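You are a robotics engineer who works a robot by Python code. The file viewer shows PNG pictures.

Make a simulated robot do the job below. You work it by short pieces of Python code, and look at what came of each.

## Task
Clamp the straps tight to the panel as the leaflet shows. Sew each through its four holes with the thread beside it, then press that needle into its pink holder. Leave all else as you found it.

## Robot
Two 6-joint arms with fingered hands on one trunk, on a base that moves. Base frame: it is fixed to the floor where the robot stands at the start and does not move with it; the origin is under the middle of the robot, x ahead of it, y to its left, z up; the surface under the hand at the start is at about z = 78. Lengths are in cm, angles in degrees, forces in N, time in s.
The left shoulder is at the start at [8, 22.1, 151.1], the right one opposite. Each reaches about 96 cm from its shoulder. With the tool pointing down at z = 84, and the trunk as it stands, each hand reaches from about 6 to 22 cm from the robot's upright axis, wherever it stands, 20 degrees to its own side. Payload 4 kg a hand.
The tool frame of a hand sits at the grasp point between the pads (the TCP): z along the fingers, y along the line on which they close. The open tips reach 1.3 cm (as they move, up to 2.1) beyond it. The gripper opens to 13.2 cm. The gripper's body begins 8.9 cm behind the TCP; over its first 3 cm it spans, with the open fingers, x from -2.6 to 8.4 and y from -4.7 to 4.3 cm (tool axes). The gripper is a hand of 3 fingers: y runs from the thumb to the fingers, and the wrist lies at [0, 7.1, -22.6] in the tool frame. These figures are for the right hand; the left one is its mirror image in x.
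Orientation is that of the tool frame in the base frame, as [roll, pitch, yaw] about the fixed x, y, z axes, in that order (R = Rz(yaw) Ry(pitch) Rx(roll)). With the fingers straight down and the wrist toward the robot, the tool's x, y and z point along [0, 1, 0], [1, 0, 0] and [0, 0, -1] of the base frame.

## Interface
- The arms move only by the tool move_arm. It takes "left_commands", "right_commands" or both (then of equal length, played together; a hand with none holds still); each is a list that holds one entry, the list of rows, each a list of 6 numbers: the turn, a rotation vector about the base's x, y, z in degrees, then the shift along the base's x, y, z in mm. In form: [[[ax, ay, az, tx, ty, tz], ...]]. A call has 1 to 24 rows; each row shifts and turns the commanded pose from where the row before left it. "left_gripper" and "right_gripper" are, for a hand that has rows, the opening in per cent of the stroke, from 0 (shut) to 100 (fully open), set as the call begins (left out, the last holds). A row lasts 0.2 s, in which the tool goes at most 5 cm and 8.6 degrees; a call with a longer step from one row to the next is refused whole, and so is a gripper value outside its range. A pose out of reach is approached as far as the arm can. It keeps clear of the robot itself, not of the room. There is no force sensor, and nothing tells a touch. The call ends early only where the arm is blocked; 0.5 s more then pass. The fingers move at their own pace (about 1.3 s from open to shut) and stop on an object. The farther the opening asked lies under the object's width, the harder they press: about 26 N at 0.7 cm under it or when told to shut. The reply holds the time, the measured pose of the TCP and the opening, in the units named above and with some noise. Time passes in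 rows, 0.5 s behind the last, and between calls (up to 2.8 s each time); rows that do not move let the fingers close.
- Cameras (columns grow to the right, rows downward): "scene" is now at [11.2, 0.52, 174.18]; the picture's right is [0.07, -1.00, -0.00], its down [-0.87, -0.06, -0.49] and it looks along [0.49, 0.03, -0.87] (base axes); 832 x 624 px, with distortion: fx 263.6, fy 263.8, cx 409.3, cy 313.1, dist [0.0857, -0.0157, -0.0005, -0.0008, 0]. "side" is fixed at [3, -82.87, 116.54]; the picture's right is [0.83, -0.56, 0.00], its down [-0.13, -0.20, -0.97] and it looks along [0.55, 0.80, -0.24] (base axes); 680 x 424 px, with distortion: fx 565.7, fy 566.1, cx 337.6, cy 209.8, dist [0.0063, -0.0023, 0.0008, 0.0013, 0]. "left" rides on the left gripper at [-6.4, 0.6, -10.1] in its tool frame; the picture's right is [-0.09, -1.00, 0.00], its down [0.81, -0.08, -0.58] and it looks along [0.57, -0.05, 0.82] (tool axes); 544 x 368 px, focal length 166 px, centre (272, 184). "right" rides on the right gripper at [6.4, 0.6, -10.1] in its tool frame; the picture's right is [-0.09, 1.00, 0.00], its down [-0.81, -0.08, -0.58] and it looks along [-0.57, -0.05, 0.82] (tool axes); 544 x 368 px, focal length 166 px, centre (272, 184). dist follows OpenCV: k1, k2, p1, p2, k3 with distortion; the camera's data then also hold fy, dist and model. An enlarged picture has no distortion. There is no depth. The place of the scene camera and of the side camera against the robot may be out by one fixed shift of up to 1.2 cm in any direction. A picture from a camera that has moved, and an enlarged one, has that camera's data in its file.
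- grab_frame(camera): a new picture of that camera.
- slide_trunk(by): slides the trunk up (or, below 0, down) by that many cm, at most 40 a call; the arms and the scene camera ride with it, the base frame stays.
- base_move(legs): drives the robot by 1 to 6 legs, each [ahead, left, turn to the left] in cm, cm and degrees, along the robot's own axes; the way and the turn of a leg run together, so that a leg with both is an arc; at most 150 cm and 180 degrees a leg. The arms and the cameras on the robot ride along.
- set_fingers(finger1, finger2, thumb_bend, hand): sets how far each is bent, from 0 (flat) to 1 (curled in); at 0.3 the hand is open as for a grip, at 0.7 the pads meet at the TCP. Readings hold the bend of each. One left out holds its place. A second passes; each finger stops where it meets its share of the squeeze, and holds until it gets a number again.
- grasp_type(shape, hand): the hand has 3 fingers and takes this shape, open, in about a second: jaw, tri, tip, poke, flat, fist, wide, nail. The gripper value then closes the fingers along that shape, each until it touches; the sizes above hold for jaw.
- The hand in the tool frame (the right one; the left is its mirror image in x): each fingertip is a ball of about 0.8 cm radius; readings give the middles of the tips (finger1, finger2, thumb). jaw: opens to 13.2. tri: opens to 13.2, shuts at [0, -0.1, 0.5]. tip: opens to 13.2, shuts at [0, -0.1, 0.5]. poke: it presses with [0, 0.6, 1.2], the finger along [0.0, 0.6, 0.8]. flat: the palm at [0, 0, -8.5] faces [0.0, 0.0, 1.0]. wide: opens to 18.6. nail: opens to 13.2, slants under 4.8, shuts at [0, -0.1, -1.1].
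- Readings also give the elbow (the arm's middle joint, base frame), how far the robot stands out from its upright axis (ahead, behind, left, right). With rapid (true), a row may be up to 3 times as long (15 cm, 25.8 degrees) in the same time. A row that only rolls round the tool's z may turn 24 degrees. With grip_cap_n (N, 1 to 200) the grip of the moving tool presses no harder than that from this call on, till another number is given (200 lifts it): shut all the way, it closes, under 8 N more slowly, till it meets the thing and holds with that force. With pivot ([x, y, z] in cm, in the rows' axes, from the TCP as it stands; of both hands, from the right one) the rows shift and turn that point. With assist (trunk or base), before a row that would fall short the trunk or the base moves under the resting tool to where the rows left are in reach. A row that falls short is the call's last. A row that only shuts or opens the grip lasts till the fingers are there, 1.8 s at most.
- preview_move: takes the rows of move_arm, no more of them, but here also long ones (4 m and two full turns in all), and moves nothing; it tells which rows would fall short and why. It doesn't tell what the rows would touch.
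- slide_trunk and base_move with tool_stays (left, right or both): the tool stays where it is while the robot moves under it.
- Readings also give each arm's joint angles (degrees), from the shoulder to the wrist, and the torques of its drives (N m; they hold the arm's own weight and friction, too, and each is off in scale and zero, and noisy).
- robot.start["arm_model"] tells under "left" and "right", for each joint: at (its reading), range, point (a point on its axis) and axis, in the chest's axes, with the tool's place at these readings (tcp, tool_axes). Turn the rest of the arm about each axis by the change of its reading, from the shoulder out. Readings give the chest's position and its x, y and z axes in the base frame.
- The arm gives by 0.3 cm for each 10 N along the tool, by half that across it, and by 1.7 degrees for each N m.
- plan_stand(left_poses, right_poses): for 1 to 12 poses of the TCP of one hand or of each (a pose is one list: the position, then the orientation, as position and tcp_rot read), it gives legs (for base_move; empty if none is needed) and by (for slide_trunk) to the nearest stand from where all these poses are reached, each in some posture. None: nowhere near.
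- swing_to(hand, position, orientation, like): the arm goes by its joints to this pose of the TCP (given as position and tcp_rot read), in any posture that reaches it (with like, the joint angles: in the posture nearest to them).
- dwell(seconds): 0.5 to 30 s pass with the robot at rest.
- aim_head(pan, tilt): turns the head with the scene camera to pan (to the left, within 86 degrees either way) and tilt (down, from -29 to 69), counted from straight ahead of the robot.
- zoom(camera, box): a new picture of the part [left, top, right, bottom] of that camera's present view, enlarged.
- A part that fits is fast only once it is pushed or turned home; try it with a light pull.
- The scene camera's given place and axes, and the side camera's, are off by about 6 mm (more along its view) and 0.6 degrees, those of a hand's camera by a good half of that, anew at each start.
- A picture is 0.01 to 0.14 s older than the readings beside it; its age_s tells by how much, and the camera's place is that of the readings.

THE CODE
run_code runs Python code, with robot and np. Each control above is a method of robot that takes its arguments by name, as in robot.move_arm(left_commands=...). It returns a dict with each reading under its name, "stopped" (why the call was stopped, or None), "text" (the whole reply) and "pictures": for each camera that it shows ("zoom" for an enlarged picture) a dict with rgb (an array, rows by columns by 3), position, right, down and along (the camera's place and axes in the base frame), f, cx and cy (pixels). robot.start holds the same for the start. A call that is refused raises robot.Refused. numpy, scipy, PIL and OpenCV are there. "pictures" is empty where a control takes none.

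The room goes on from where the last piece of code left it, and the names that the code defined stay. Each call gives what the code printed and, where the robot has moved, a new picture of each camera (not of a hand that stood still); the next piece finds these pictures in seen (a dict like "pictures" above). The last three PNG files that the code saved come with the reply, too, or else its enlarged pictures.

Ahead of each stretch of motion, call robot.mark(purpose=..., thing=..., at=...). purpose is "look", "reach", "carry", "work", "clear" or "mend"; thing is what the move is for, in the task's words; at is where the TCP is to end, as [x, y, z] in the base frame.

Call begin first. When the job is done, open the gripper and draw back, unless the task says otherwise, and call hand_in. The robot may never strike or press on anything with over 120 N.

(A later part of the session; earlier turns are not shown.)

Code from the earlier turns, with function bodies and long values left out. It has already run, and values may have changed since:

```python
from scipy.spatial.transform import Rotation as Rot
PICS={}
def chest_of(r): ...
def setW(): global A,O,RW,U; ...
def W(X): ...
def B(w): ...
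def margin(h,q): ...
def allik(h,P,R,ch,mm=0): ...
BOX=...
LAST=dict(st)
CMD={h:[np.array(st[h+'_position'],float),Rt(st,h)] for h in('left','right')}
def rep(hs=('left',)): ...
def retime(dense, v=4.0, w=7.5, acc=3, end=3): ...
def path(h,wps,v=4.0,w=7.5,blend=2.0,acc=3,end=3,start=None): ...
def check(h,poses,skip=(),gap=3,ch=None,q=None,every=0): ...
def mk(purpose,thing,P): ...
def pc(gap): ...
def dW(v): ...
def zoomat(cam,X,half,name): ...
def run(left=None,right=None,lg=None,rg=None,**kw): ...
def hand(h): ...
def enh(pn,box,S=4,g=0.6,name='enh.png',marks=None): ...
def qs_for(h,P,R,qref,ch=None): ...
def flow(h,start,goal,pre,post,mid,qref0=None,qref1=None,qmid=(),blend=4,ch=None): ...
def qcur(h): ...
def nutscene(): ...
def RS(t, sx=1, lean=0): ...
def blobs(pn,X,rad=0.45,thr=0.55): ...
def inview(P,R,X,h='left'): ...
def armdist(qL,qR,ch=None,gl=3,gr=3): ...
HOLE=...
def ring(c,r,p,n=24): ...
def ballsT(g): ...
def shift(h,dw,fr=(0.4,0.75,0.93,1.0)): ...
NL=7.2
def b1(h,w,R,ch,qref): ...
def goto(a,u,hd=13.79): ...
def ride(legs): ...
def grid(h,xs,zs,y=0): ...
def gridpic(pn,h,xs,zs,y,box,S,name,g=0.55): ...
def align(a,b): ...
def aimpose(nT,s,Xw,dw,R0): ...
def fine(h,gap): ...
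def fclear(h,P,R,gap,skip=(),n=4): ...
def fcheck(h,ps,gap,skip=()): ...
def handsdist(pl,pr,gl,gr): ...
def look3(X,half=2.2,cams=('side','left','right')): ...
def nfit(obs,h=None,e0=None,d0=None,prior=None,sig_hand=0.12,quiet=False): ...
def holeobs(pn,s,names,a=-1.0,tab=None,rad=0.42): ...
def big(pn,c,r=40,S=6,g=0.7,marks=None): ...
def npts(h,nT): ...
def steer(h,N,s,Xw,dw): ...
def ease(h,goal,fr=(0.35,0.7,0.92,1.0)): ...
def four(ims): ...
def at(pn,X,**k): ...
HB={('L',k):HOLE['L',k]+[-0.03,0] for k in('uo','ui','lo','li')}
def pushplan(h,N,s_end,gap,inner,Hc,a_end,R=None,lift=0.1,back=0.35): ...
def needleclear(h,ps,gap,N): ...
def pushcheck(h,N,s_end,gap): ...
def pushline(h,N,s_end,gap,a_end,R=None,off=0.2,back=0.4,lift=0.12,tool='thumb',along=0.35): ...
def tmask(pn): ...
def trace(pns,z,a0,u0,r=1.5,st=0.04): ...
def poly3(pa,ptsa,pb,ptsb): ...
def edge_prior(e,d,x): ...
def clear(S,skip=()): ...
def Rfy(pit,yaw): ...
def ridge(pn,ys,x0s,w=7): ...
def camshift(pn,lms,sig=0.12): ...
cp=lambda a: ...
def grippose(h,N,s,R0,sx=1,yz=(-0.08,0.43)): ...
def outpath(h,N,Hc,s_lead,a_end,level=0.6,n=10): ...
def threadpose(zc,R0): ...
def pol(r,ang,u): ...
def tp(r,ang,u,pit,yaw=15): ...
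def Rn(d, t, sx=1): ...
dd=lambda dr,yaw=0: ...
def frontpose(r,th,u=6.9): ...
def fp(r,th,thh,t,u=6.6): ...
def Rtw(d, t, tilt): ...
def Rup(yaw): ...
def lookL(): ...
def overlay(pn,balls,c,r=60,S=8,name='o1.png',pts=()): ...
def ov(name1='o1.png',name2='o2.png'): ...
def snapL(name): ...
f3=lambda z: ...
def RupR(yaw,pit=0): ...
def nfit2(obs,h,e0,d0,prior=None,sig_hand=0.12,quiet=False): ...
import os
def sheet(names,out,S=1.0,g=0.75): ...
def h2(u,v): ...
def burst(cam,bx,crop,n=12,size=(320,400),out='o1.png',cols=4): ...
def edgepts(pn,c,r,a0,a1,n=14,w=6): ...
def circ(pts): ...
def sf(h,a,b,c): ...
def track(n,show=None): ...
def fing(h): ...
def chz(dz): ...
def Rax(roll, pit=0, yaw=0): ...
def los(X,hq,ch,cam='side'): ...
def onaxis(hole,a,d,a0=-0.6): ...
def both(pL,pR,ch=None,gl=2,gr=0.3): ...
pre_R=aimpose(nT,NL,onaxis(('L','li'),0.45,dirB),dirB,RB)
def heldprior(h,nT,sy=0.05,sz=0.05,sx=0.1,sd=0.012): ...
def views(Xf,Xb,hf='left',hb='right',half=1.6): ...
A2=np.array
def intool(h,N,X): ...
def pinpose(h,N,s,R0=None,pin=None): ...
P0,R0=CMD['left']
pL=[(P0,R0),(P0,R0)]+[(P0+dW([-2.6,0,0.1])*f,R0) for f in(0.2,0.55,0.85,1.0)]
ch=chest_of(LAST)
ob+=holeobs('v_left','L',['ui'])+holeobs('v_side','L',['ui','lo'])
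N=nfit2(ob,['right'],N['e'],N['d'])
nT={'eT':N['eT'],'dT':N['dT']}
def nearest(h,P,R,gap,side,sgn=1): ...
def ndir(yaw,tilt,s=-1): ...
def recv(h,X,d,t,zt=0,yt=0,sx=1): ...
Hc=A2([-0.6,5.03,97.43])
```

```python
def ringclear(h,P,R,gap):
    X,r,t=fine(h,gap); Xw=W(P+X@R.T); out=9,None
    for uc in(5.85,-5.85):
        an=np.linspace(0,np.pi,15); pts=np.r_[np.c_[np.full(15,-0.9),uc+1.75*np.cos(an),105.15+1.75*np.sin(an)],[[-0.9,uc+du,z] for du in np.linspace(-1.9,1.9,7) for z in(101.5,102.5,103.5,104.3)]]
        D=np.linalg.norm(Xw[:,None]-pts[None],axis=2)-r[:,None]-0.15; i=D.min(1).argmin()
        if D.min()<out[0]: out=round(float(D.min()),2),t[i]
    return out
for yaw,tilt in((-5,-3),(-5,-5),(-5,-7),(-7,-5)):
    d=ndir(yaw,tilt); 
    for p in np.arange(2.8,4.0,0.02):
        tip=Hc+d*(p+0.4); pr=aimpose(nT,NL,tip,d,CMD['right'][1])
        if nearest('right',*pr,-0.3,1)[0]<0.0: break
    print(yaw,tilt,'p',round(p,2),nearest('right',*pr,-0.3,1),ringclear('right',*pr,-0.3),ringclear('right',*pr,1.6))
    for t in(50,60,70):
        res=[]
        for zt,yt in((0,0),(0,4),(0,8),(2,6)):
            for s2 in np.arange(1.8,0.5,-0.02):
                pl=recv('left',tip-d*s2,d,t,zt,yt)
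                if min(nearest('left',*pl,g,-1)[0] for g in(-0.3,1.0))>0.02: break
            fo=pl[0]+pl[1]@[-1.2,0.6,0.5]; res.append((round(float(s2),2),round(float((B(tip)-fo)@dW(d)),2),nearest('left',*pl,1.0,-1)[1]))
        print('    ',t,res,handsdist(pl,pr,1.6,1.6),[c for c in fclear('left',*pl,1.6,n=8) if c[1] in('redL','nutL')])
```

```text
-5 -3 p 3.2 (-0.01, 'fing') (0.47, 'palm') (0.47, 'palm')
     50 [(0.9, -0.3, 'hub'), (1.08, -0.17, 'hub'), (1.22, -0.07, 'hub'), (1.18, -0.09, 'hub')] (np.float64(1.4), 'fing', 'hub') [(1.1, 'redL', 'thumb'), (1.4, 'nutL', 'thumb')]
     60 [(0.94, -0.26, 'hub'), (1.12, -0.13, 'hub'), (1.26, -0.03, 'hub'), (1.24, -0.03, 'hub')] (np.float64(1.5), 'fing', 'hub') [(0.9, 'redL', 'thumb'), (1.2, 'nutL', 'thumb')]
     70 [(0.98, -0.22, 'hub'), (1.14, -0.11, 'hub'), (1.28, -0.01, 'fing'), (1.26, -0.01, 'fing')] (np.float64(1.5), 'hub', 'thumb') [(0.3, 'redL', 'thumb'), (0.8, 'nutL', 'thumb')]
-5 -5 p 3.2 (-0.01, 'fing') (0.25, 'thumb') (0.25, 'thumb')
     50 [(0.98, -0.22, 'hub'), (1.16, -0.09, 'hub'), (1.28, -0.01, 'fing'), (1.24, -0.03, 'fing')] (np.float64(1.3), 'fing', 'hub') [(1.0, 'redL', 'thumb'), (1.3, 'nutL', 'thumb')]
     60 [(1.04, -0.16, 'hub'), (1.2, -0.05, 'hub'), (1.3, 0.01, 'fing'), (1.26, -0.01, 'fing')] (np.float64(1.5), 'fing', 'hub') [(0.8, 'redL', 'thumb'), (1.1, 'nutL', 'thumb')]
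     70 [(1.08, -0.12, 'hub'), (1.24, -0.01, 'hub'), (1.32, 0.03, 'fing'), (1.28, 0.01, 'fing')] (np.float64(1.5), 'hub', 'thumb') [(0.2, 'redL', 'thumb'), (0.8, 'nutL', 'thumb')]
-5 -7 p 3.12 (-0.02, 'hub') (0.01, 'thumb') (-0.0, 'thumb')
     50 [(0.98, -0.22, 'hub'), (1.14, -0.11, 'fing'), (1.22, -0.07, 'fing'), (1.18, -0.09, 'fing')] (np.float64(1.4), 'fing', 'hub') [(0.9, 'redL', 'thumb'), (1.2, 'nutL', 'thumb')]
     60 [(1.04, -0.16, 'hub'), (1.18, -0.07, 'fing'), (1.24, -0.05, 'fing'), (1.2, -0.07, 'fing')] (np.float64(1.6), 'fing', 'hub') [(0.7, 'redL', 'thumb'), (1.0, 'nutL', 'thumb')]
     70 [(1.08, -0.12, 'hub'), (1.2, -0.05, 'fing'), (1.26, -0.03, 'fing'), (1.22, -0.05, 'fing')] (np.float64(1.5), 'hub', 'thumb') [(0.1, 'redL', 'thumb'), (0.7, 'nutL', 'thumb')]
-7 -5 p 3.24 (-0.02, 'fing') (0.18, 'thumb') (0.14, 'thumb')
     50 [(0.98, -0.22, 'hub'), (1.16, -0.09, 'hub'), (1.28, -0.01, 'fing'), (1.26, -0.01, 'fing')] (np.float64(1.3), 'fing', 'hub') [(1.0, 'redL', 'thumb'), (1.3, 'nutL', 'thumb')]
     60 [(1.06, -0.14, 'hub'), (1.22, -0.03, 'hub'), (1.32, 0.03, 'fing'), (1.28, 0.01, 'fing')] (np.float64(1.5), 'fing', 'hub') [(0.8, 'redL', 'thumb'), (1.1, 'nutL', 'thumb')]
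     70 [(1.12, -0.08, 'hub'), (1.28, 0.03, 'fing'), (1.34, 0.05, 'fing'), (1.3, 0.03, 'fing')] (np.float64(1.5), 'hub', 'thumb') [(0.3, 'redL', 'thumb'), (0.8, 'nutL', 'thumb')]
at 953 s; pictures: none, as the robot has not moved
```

```python
def through(h,N,Hc,d1,dp,fr):
    """rows that turn the held needle about the hole to direction d1 (W, eye->tip) and feed it dp towards its tip"""
    s0=(Hc[0]-W(N['e'])[0])/(N['d']@A); X0=W(N['e']+s0*N['d']); d0=RW.T@N['d']; out=[]
    for f in fr:
        k=min(1,f*1.3); d=d0*(1-k)+A2(d1)*k; out.append(steer(h,N,s0-dp*f,X0+(A2(Hc)-X0)*min(1,f*3),d/np.linalg.norm(d)))
    return out
d2=ndir(-6,-3); s0=(Hc[0]-W(N['e'])[0])/(N['d']@A); dp=(3.17+0.4)-(NL-s0); print(dp)
pR=through('right',N,Hc,d2,dp,(0.06,0.18,0.34,0.52,0.7,0.85,0.95,1.0))
offR=hand('right')[0]+N['off']['right']-CMD['right'][0]
print(W(pR[-1][0]+offR),nearest('right',pR[-1][0]+offR,pR[-1][1],-0.3,1),ringclear('right',pR[-1][0]+offR,pR[-1][1],-0.3))
tip=Hc+d2*3.57; finL=recv('left',tip-d2*1.24,d2,60,2,6); preL=(finL[0]+dW(d2)*2.0,finL[1])
dL=flow('left',tuple(CMD['left']),preL,dW([-0.8,0,0.1]),dW([-1.5,0,0.2]),[B([-8.5,5.6,97.8])],qref0=qcur('left'),qref1=[-1,19,83,20,-101,-85],blend=2)
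pL=retime(dL,v=3.0,w=7.5,acc=3,end=3)
check('left',pL,gap=1.6,every=3); fcheck('left',pL,1.6); both(pL,pR,gl=1.6)
Nf={'e':B(tip-d2*NL),'d':dW(d2),'off':N['off']}; print(needleclear('left',pL,1.6,Nf))
```

```text
1.320300048533785
[ 1.7   5.06 98.01] (0.03, 'fing') (0.47, 'palm')
   0 [-5.9  5.6 97.3] [-24. -15. 102.  19. -25.  37.] [(2.4, 'nutL', 'tip'), (3.1, 'redL', 'tip')]
   3 [-6.5  5.6 97.4] [-20. -17. 105.  20. -35.  16.] [(2.8, 'nutL', 'tip'), (3.7, 'redL', 'tip')]
   6 [-7.3  5.6 97.5] [-14. -17. 108.  22. -48.  -7.] [(3.3, 'nutL', 'tip'), (4.2, 'sL', 'tip')]
   9 [-8.   5.5 97.7] [ -8. -14. 111.  22. -63. -30.] [(4.0, 'nutL', 'tip'), (4.7, 'sL', 'tip')]
   12 [-7.6  5.1 97.8] [ -4.  -7. 109.  20. -77. -51.] [(3.7, 'nutL', 'tip'), (4.2, 'sL', 'tip')]
   15 [-6.9  4.9 97.8] [ -3.   3. 103.  19. -89. -71.] [(3.0, 'nutL', 'tip'), (3.7, 'sL', 'tip')]
   18 [-5.   4.9 97.5] [ -2.  10.  95.  19. -93. -82.] [(1.3, 'nutL', 'tip'), (1.9, 'sL', 'tip')]
left 19 rows; ikerr 0.0 joint margin (np.float64(21.3), 17, array([ -2.,   9.,  97.,  19., -94., -81.])) max step 8 end q [ -2.  10.  95.  19. -93. -82.] 
   clear [(1.3, 'nutL', 'tip', 18), (1.9, 'sL', 'tip', 18), (2.1, 'redL', 'tip', 18), (3.8, 'pan', 'tip', 16)]
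  fine left [(1.4, 'nutL', 'thumb', 18), (1.9, 'sL', 'hub', 18), (2.2, 'pan', 'hub', 18), (2.2, 'redL', 'thumb', 18), (2.5, 'gL', 'hub', 18)]
arms [(np.float64(3.0), 'tip', 'tip', 18), (np.float64(4.0), 'tip', 'tip', 17), (np.float64(4.6), 'tip', 'tip', 16)] [5.8, 5.8, 5.9, 6.0, 5.9, 5.8, 5.8, 5.8, 6.0, 6.1, 6.1, 5.8, 5.5, 5.2, 5.0, 4.8, 4.6, 4.0, 3.0]
[(0.85, 'thumb'), (1.01, 'thumb'), (1.27, 'thumb'), (1.53, 'thumb'), (1.79, 'thumb'), (2.05, 'thumb'), (2.13, 'fing'), (2.17, 'fing'), (2.22, 'fing'), (2.28, 'fing'), (2.19, 'fing'), (1.97, 'fing'), (1.76, 'fing'), (1.59, 'fing'), (1.47, 'fing'), (1.38, 'fing'), (1.32, 'fing'), (1.03, 'fing'), (0.67, 'thumb')]
at 953 s; pictures: none, as the robot has not moved
```

```python
mk('work','left needle',pR[-1][0])
run(left=pL,right=[tuple(CMD['right'])]*5+pR); fing('right'); rep(('left','right'))
views([-3.0,4.9,97.4],[1.5,5.2,97.6],half=2.2)
```

```text
right t 957.5 [[1.17, 0.71, 0.59], [-1.27, 0.55, 0.51], [-0.04, -0.82, 0.5]] D 1.45
left t 957.5 W [-4.9   4.7  97.42] meas-cmd [ 0.08 -0.19 -0.1 ] [-0.  -0.  -0.1] gap 1.55 q [ -3.   9.  96.  19. -93. -81.]
right t 957.5 W [ 1.84  5.16 98.08] meas-cmd [ 0.14  0.17 -0.05] [-0.2 -0.1  0.2] gap 0.01 q [-14.  31.  70.  54. -89.  99.]
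at 958 s; pictures: scene, right, left, side, o1.png
```

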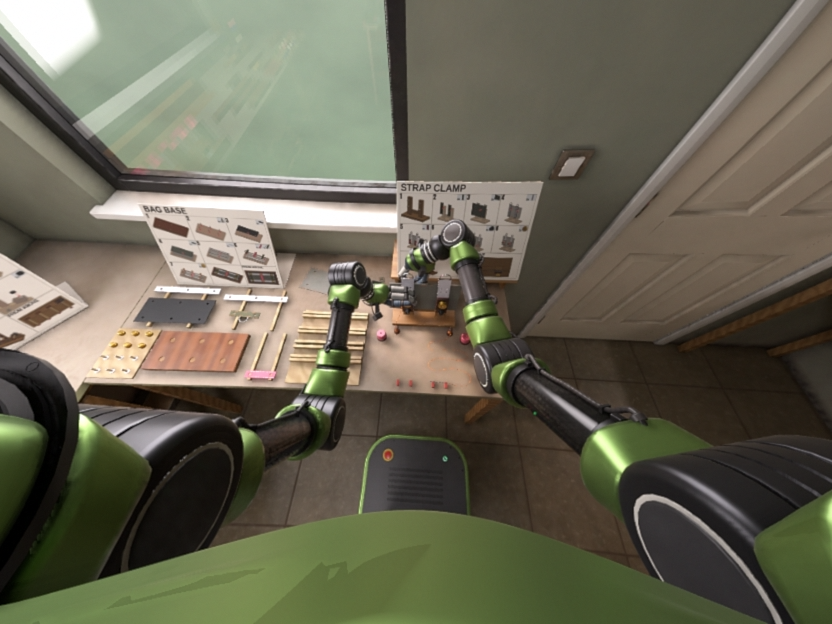

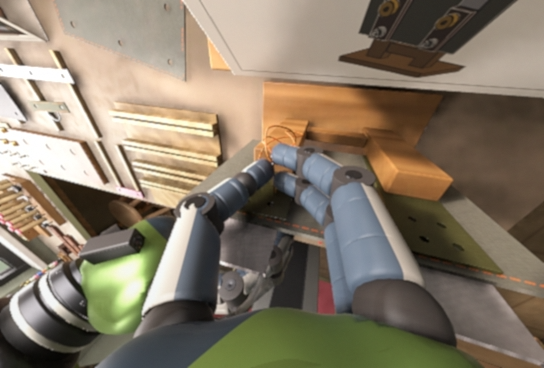

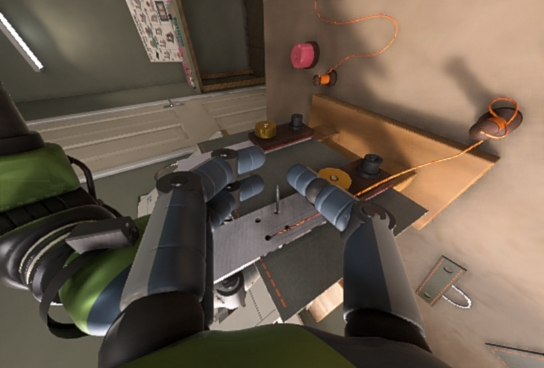

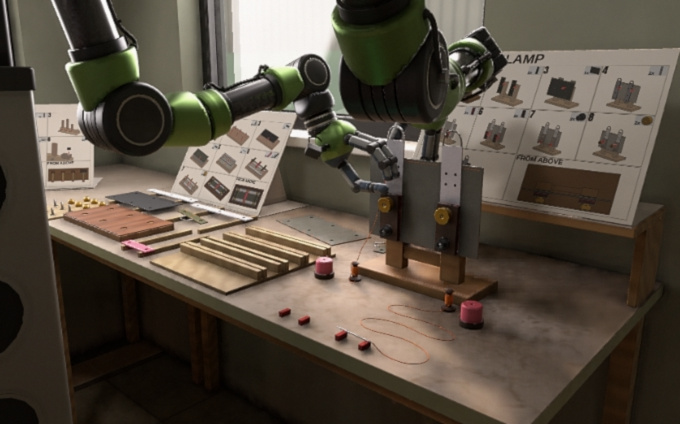

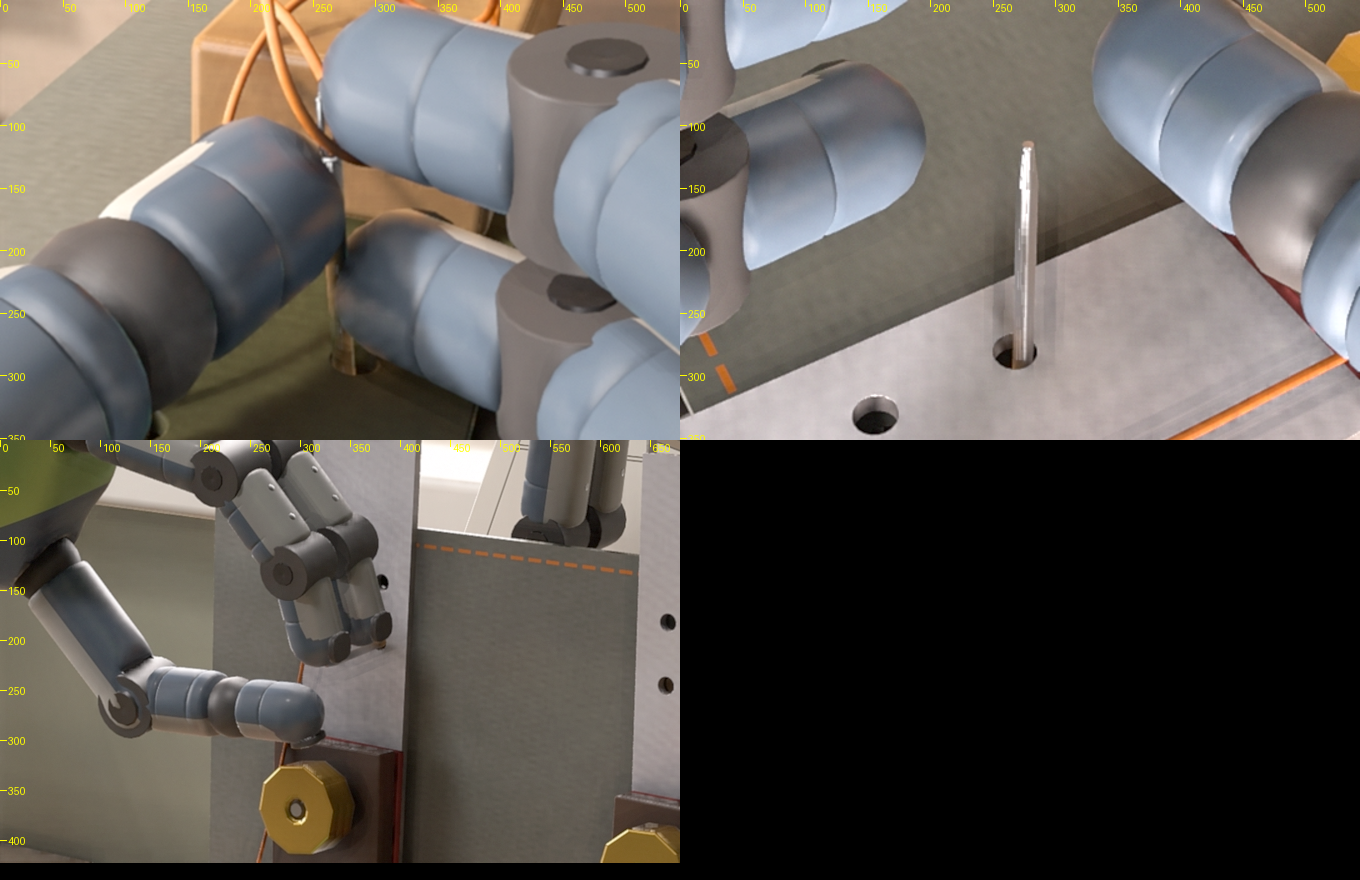

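```python
zoomat('left',B([-1,5.9,98.3]),1.6,'v_l2'); os.remove('v_l2.png')
four([big('v_left',(278,135),r=30,S=8,g=0.7),big('v_left',(270,275),r=30,S=8,g=0.7),big('v_side',(345,215),r=48,S=5,g=0.6),big('v_right',(283,280),r=40,S=6,g=0.5)])
H,Wd=PICS['v_l2']['rgb'].shape[:2]; enh('v_l2',[0,0,Wd,H],2,g=0.8,name='o2.png')
print([ (k,blobs('v_l2',B(np.r_[-1,HOLE['L',k]]),0.42)[0].round(1)) for k in('ui','uo','lo','li')])
```

```text
[('ui', array([176.7, 164.2])), ('uo', array([248.6, 258.1])), ('lo', array([354.9, 204.8])), ('li', array([285.7, 106.1]))]
at 959 s; pictures: o1.png, o2.png
```

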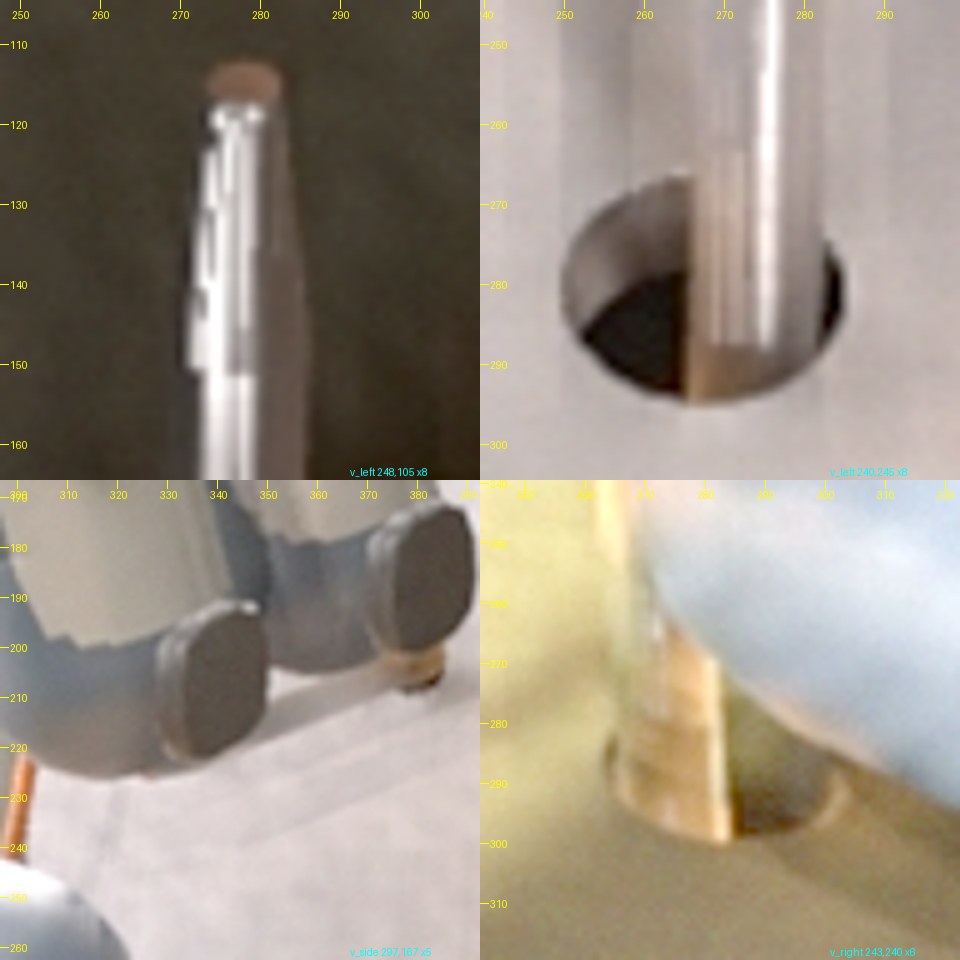

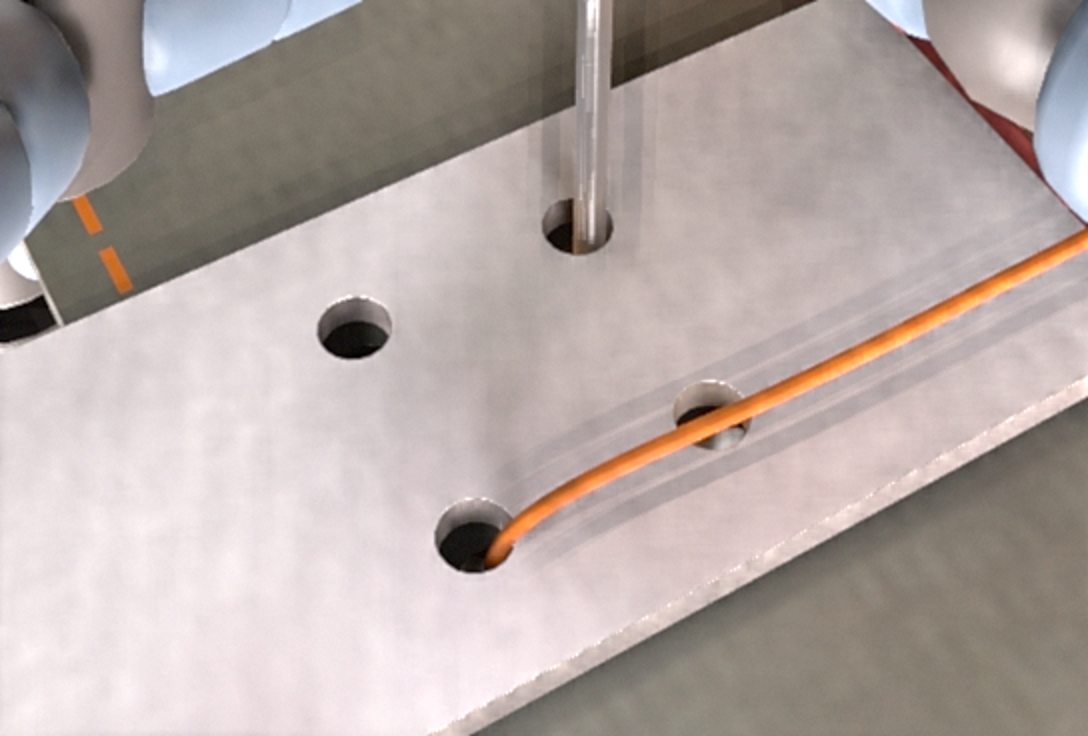

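```python
fL=A2([[-1.2,1.6,0.5],[1.2,1.6,0.5],[0,-1.7,0.41]])
ob=[('v_left','tip',A2((278,114.7)),0.5),('v_left','on',A2((274,278)),0.6)]
ob+=[('v_l2',np.r_[-1,HOLE['L',k]],h2(*p),0.6) for k,p in(('li',(577,226)),('ui',(355,327)),('uo',(474,535)),('lo',(712,414)))]
ob+=[('v_side',np.r_[-1,HOLE['L','li']],A2((379,201.7)),0.8),('v_side','on',A2((354,211.5)),0.8),('v_side','on',A2((334,220)),1.0),('v_right','on',A2((274.5,283)),0.8),('v_right',np.r_[-0.2,HB['L','li']],A2((283.5,285.5)),1.0)]
ob+=[('v_side',('rim','left',fL[0]),A2(p,float),1.2) for p in((315,226.3),(302,221.5))]+[('v_side',('rim','left',fL[1]),A2((360,205.3)),1.2)]+[('v_side',('rim','left',fL[2]),A2(p,float),1.2) for p in((305,243.8),(318,253))]
e0,d0=npts('right',nT)
N=nfit2(ob,['right','left'],e0,d0,prior=heldprior('right',nT,sz=0.1,sd=0.025,sx=0.06))
dN=RW.T@N['d']; tip=W(N['e']+NL*N['d']); offL=hand('left')[0]+N['off']['left']-CMD['left'][0]; print(RW.T@offL)
PR,RR=hand('right'); print('R',nearest('right',PR+N['off']['right'],RR,-0.3,1))
for s2 in(1.1,1.2,1.3):
    pl=recv('left',tip-dN*s2,dN,60,2,6); fo=pl[0]+pl[1]@[-1.2,0.6,0.5]; print(s2,nearest('left',*pl,1.6,-1),nearest('left',*pl,-0.3,-1),round(float((B(tip)-fo)@N['d']),2))
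```

```text
eye [ 3.12  5.38 97.57] tip [-4.04  4.72 97.19] dir [-0.994, -0.091, -0.053] 
  offs L [ 0.09 -0.06 -0.07] R [-0.03 -0.03  0.03] 
  res [ 0.  -0.1  0.2  0.6 -1.3  0.7  0.4  0.7  0.1 -1.1  0.5  0.1 -1.4  0.5 -0.4 -0.3  0.3  0.2 -2.7 -2.   0.8 -0.  -1.1  0.7  0.7  0.9  0.  -0.6 -0. ]
   right tool: eye [1.35 0.04 0.6 ] tip [-5.84 -0.33  0.55] | at x=-1.2,0,1.2 (y,z): [[-0.09, 0.58], [-0.03, 0.59], [0.03, 0.6]] s0 1.35 sd [0.04 0.02 0.06]
   left tool: eye [ 7.95 -0.96  0.52] tip [ 0.79 -0.25  0.2 ] | at x=-1.2,0,1.2 (y,z): [[-0.05, 0.11], [-0.17, 0.16], [-0.29, 0.21]] s0 8.0 sd [0.03 0.01 0.05]
[ 0.1  -0.18 -0.14]
R (0.09, 'fing')
1.1 (0.13, 'hub') (0.03, 'hub') -0.17
1.2 (0.03, 'hub') (-0.07, 'hub') -0.07
1.3 (-0.07, 'hub') (-0.17, 'hub') 0.03
at 959 s; pictures: none, as the robot has not moved
```

```python
tip2=tip+dN*0.15
pl=recv('left',tip2-dN*1.27,dN,60,2,6); gL=(pl[0]-offL,pl[1]); print(nearest('left',*pl,-0.3,-1),W(gL[0])-W(CMD['left'][0]))
pL=ease('left',gL,(0.2,0.5,0.78,0.94,1.0)); print(needleclear('left',pL,1.6,N))
pR=shift('right',dN*0.15,(0.5,1.0))
mk('reach','left needle',gL[0]); run(left=pL,right=pR); fing('right'); rep(('left','right'))
views([-2.7,4.9,97.5],[1.5,5.2,97.6],half=2.2)
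zoomat('left',B([-1,5.9,98.3]),1.6,'v_l2'); os.remove('v_l2.png'); enh('v_l2',[0,0,Wd,H],2,g=0.8,name='o2.png')
```

```text
(0.01, 'hub') [1.87 0.43 0.19]
[(0.53, 'thumb'), (0.52, 'thumb'), (0.53, 'thumb'), (0.54, 'thumb'), (0.54, 'thumb')]
right t 960.1 [[1.17, 0.71, 0.59], [-1.27, 0.55, 0.51], [-0.04, -0.82, 0.5]] D 1.45
left t 960.1 W [-3.17  5.24 97.64] meas-cmd [-0.07 -0.08 -0.07] [-0.1  0.1  0.1] gap 1.55 q [ -2.  12.  92.  19. -93. -83.]
right t 960.1 W [ 1.59  5.06 98.  ] meas-cmd [ 0.04  0.08 -0.12] [-0.2 -0.1  0.2] gap 0.01 q [-14.  30.  70.  54. -89.  99.]
at 962 s; pictures: scene, left, side, o1.png, o2.png
```

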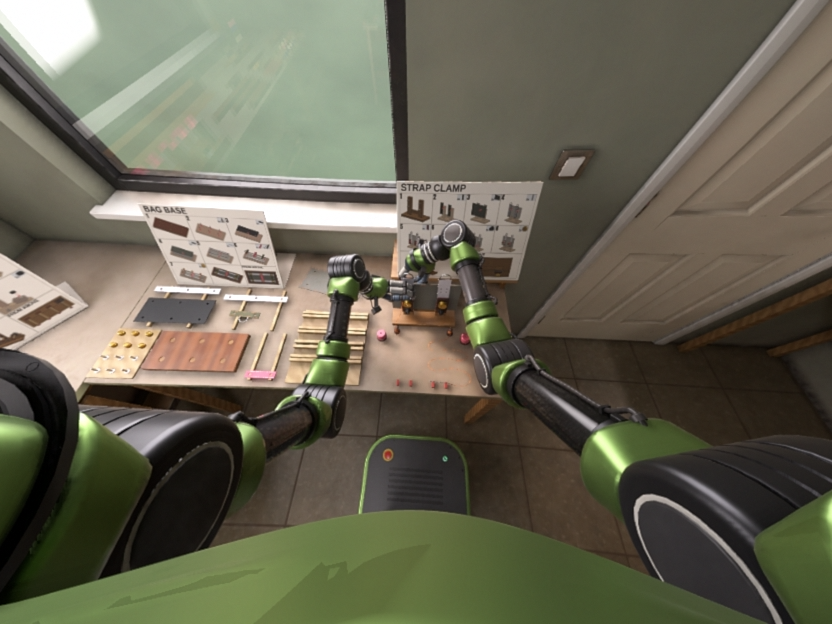

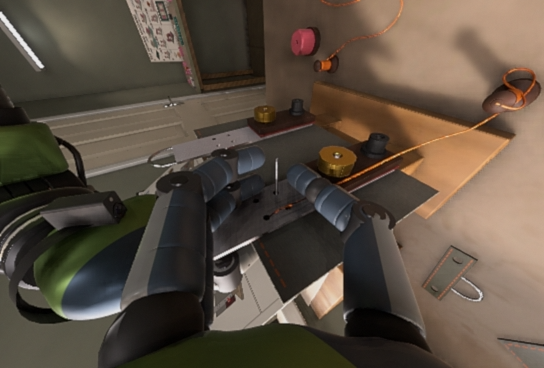

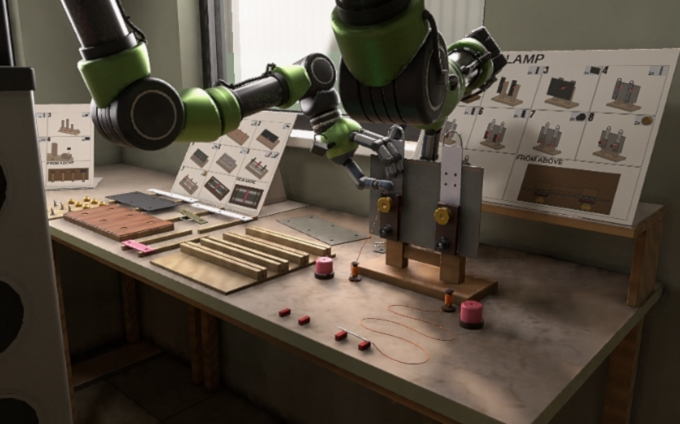

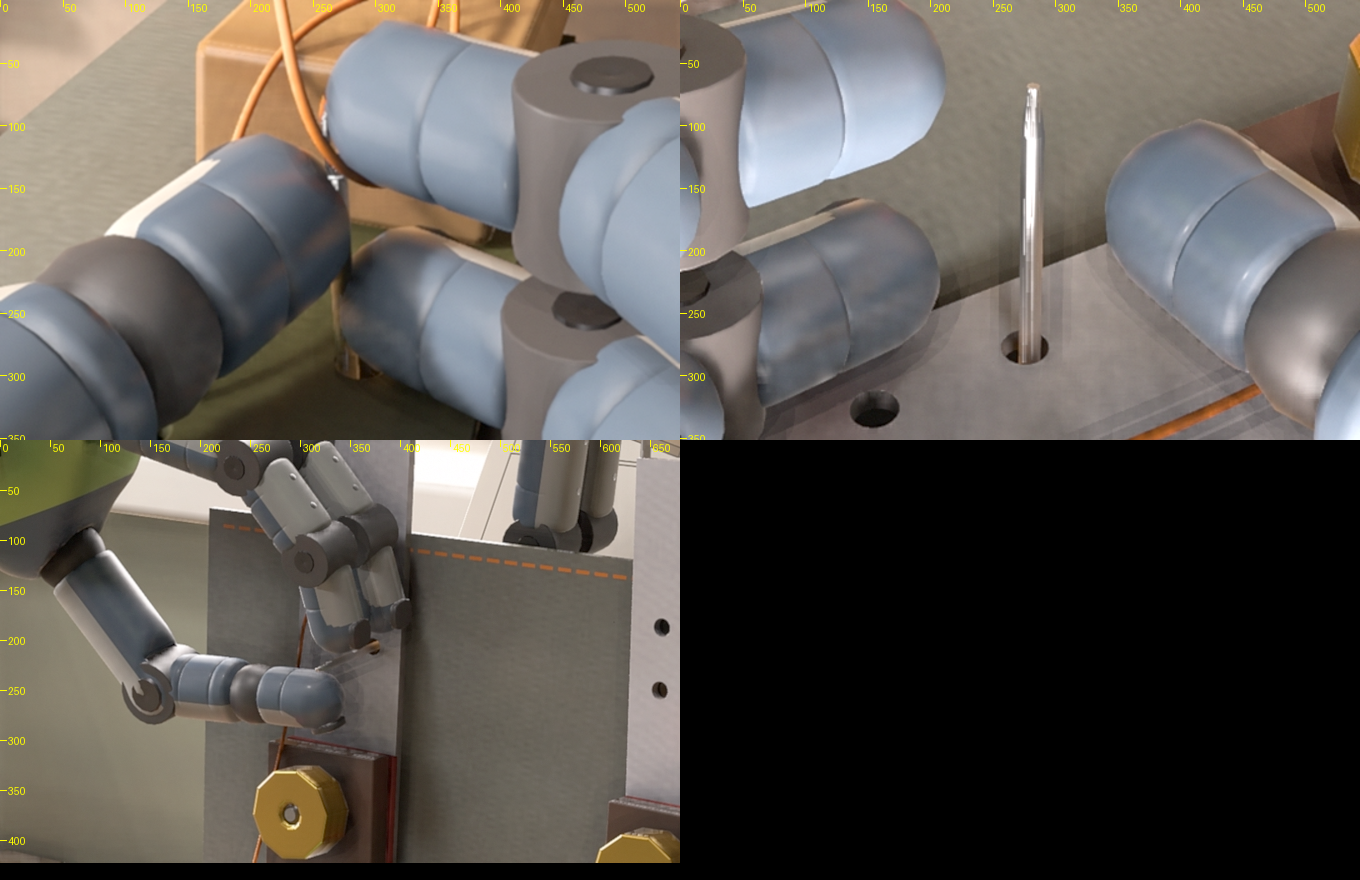

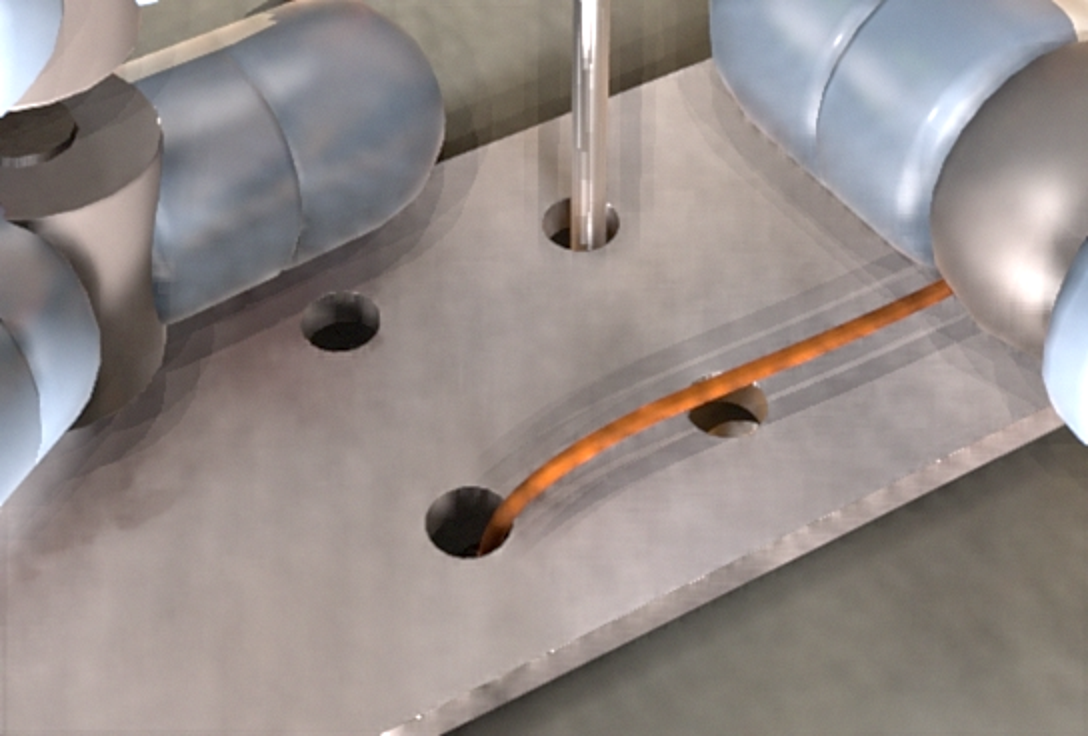

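```python
four([big('v_left',(282,88),r=30,S=8,g=0.7),big('v_side',(345,215),r=48,S=5,g=0.5),big('v_side',(315,250),r=48,S=5,g=0.6),big('v_side',(375,185),r=48,S=5,g=0.5)])
```

```text
at 962 s; pictures: o1.png
```

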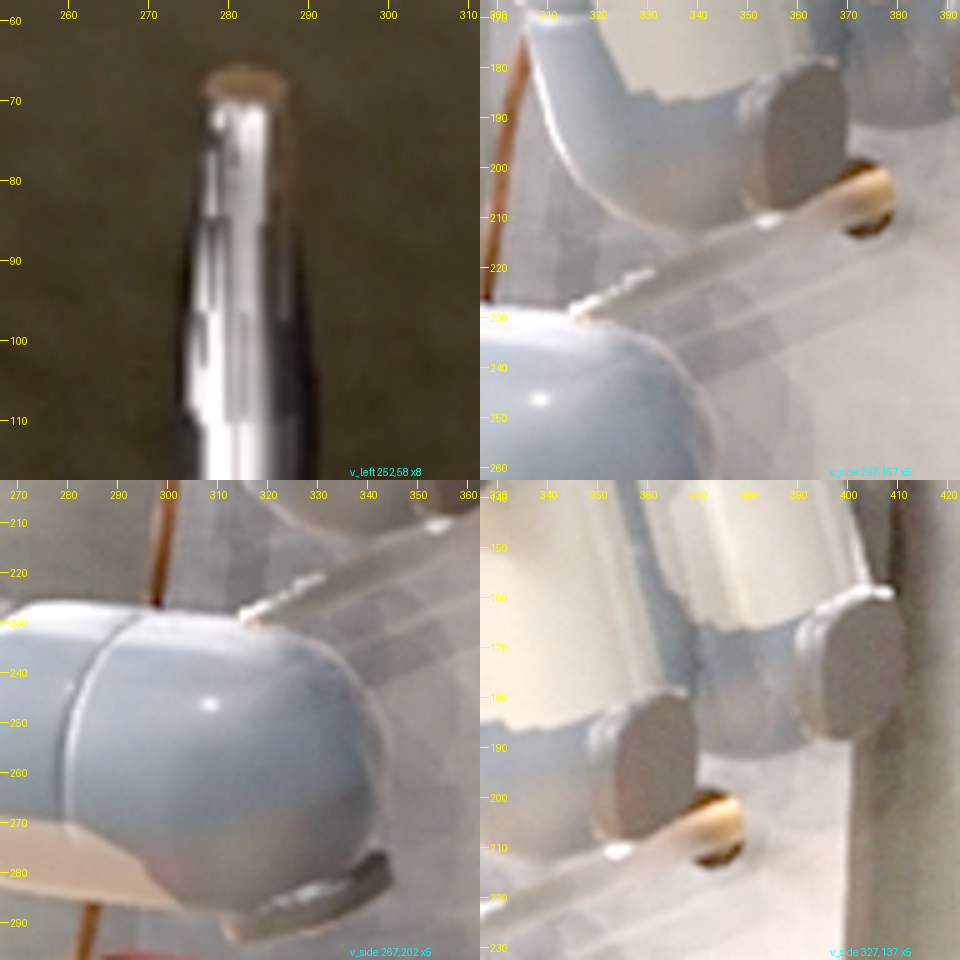

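```python
ob=[('v_left','tip',A2((282,68)),0.5),('v_l2','on',h2(589,225),0.6)]
ob+=[('v_l2',np.r_[-1,HOLE['L',k]],h2(*p),0.6) for k,p in(('li',(581,224)),('ui',(340,321)),('uo',(469,521)),('lo',(728,405)))]
ob+=[('v_side',np.r_[-1,HOLE['L','li']],A2((373,206.2)),0.6),('v_side','on',A2((345,217.7)),0.6),('v_side','tip',A2((314,230)),0.8)]
ob+=[('v_side',('rim','left',fL[0]),A2(p,float),1.2) for p in((338,212.5),(322,208.5))]+[('v_side',('rim','left',fL[1]),A2((380,192.3)),1.2)]+[('v_side',('rim','left',fL[2]),A2(p,float),1.2) for p in((330,234),(340,244.5),(344,258))]
e0,d0=npts('right',nT)
N=nfit2(ob,['left'],e0,d0,prior=heldprior('right',nT,sz=0.2,sy=0.2,sd=0.05,sx=0.2))
```

```text
eye [ 2.98  5.31 97.56] tip [-4.19  4.7  97.23] dir [-0.995, -0.085, -0.046] 
  offs L [ 0.13 -0.08 -0.07] R [ 0.02 -0.01 -0.01] 
  res [ 0.5 -0.3 -0.   0.3 -0.6  3.1  0.7  0.4  0.2 -3.8 -0.4 -1.1 -0.4 -0.2  1.  -1.8 -3.2 -2.5  0.3 -0.4 -1.  -1.2  0.3  0.2  0.2  0.  -0.4 -0.1]
   left tool: eye [ 5.89 -0.69  0.78] tip [-1.27  0.07  0.45] | at x=-1.2,0,1.2 (y,z): [[0.06, 0.45], [-0.07, 0.51], [-0.2, 0.56]] s0 5.92 sd [0.02 0.01 0.03]
at 962 s; pictures: none, as the robot has not moved
```

```python
run(left=[tuple(CMD['left'])],lg=0,grip_cap_n=5); fing('left'); fing('right')
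views([-2.7,4.9,97.5],[1.5,5.2,97.6],half=2.2)
```

```text
left t 966.6 [[-1.19, 0.84, 0.52], [1.15, 0.7, 0.61], [0.04, -0.74, 0.42]] D 1.51
right t 966.6 [[1.17, 0.71, 0.59], [-1.27, 0.55, 0.51], [-0.04, -0.82, 0.5]] D 1.45
at 968 s; pictures: scene, left, side, o1.png
```

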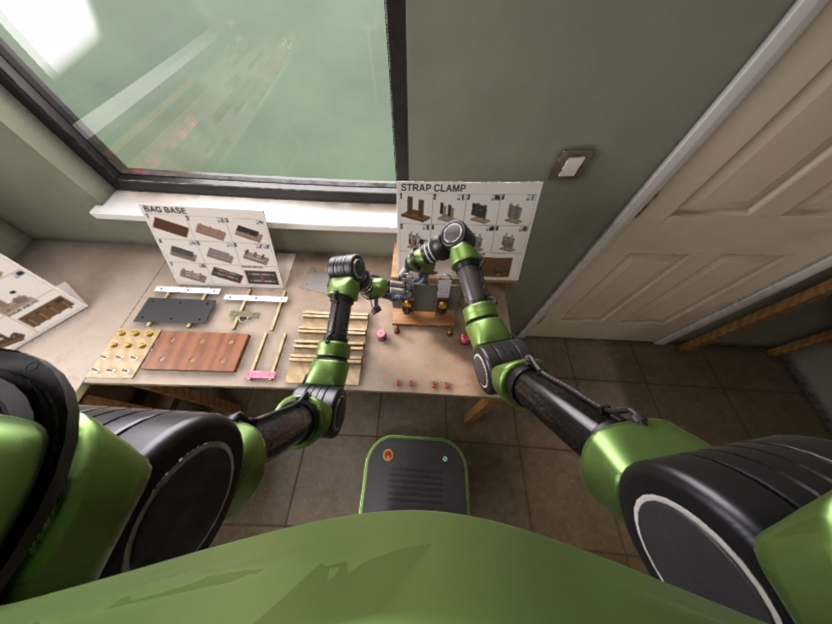

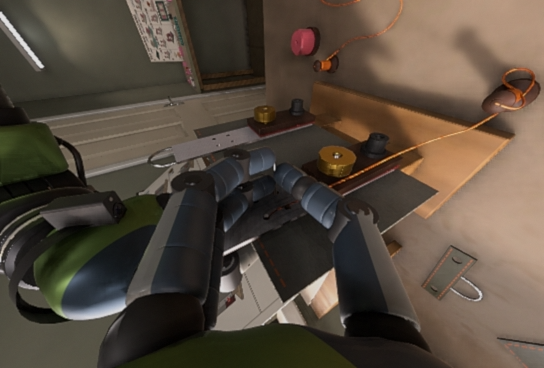

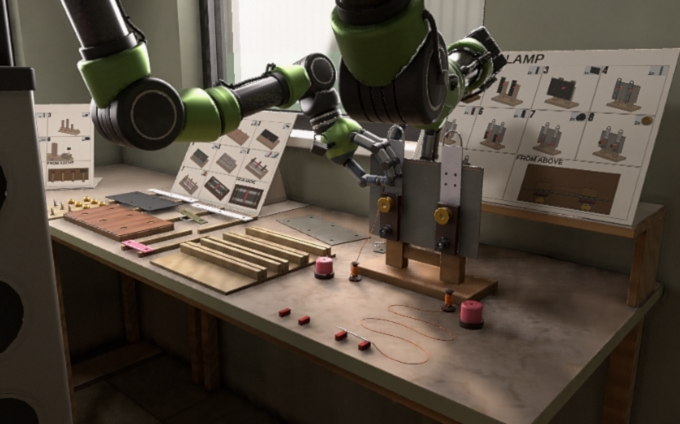

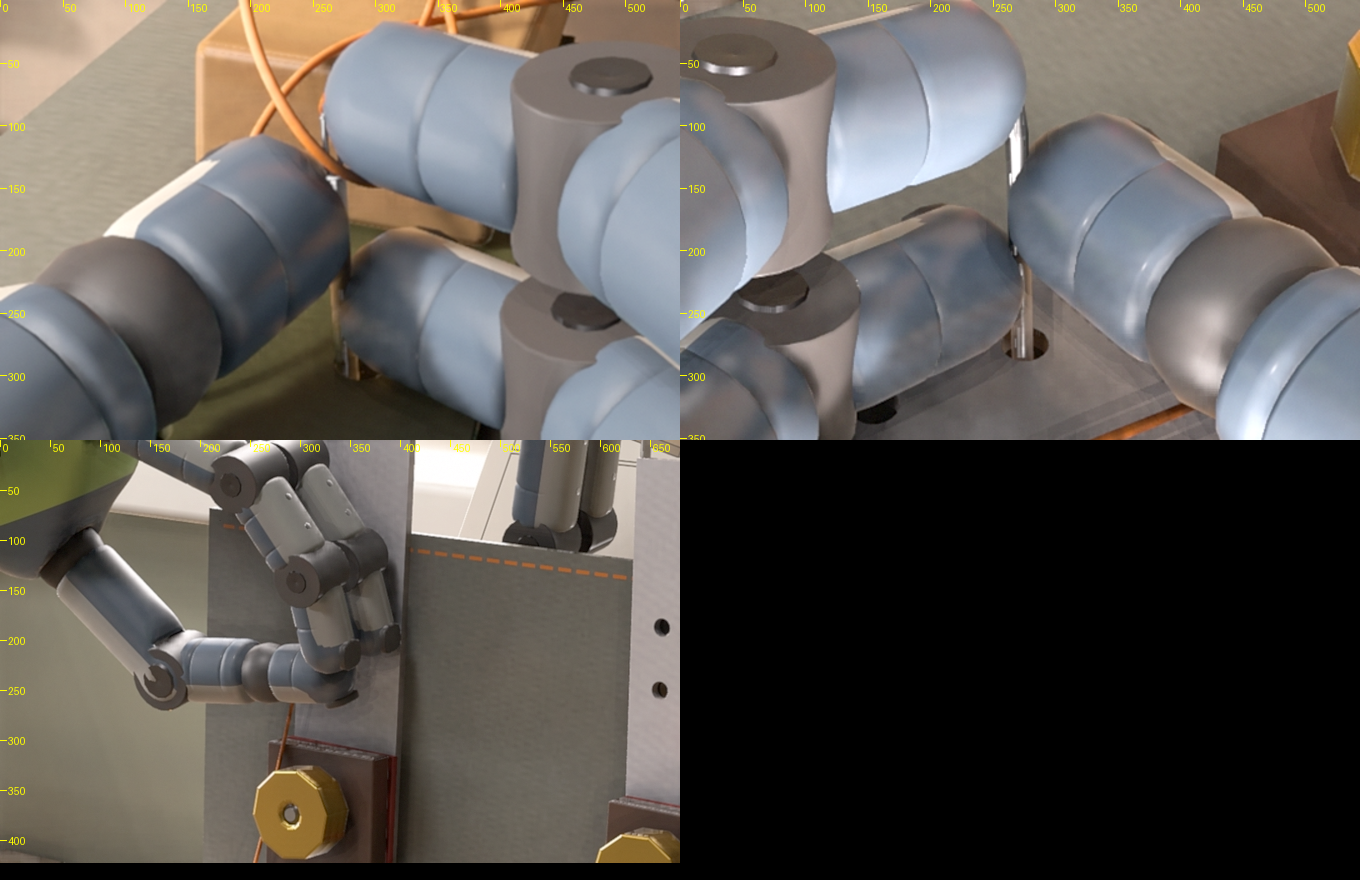

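```python
P0,R0=CMD['right']
pR=[(P0,R0)]*2+path('right',[(P0+dW([0.5,0,0.6]),R0),(B([4.3,4.2,102.0]),RS(-15))],v=2.0,blend=1)
print([nearest('right',p+offR,R,3.0,1)[0] for p,R in pR],[ringclear('right',p+offR,R,3.0)[0] for p,R in pR]); fcheck('right',pR,3.0)
mk('clear','left needle',pR[-1][0]); run(right=pR,rg=pc(3.0)); fing('left')
views([-2.7,4.9,97.5],[1.5,5.2,96.6],half=4)
```

```text
[0.19, 0.19, 0.52, 1.04, 1.74, 2.23, 2.75] [0.32, 0.32, 0.66, 1.45, 2.72, 3.08, 3.23]
  fine right [(0.1, 'pan', 'hub', 0), (0.1, 'sL', 'palm', 0), (0.3, 'gL', 'thumb', 0), (1.6, 'sR', 'palm', 0), (1.9, 'postL', 'fing', 0)]
left t 970.4 [[-1.19, 0.84, 0.52], [1.2, 0.62, 0.5], [0.04, -0.74, 0.42]] D 1.47
at 970 s; pictures: scene, right, side, o1.png
```

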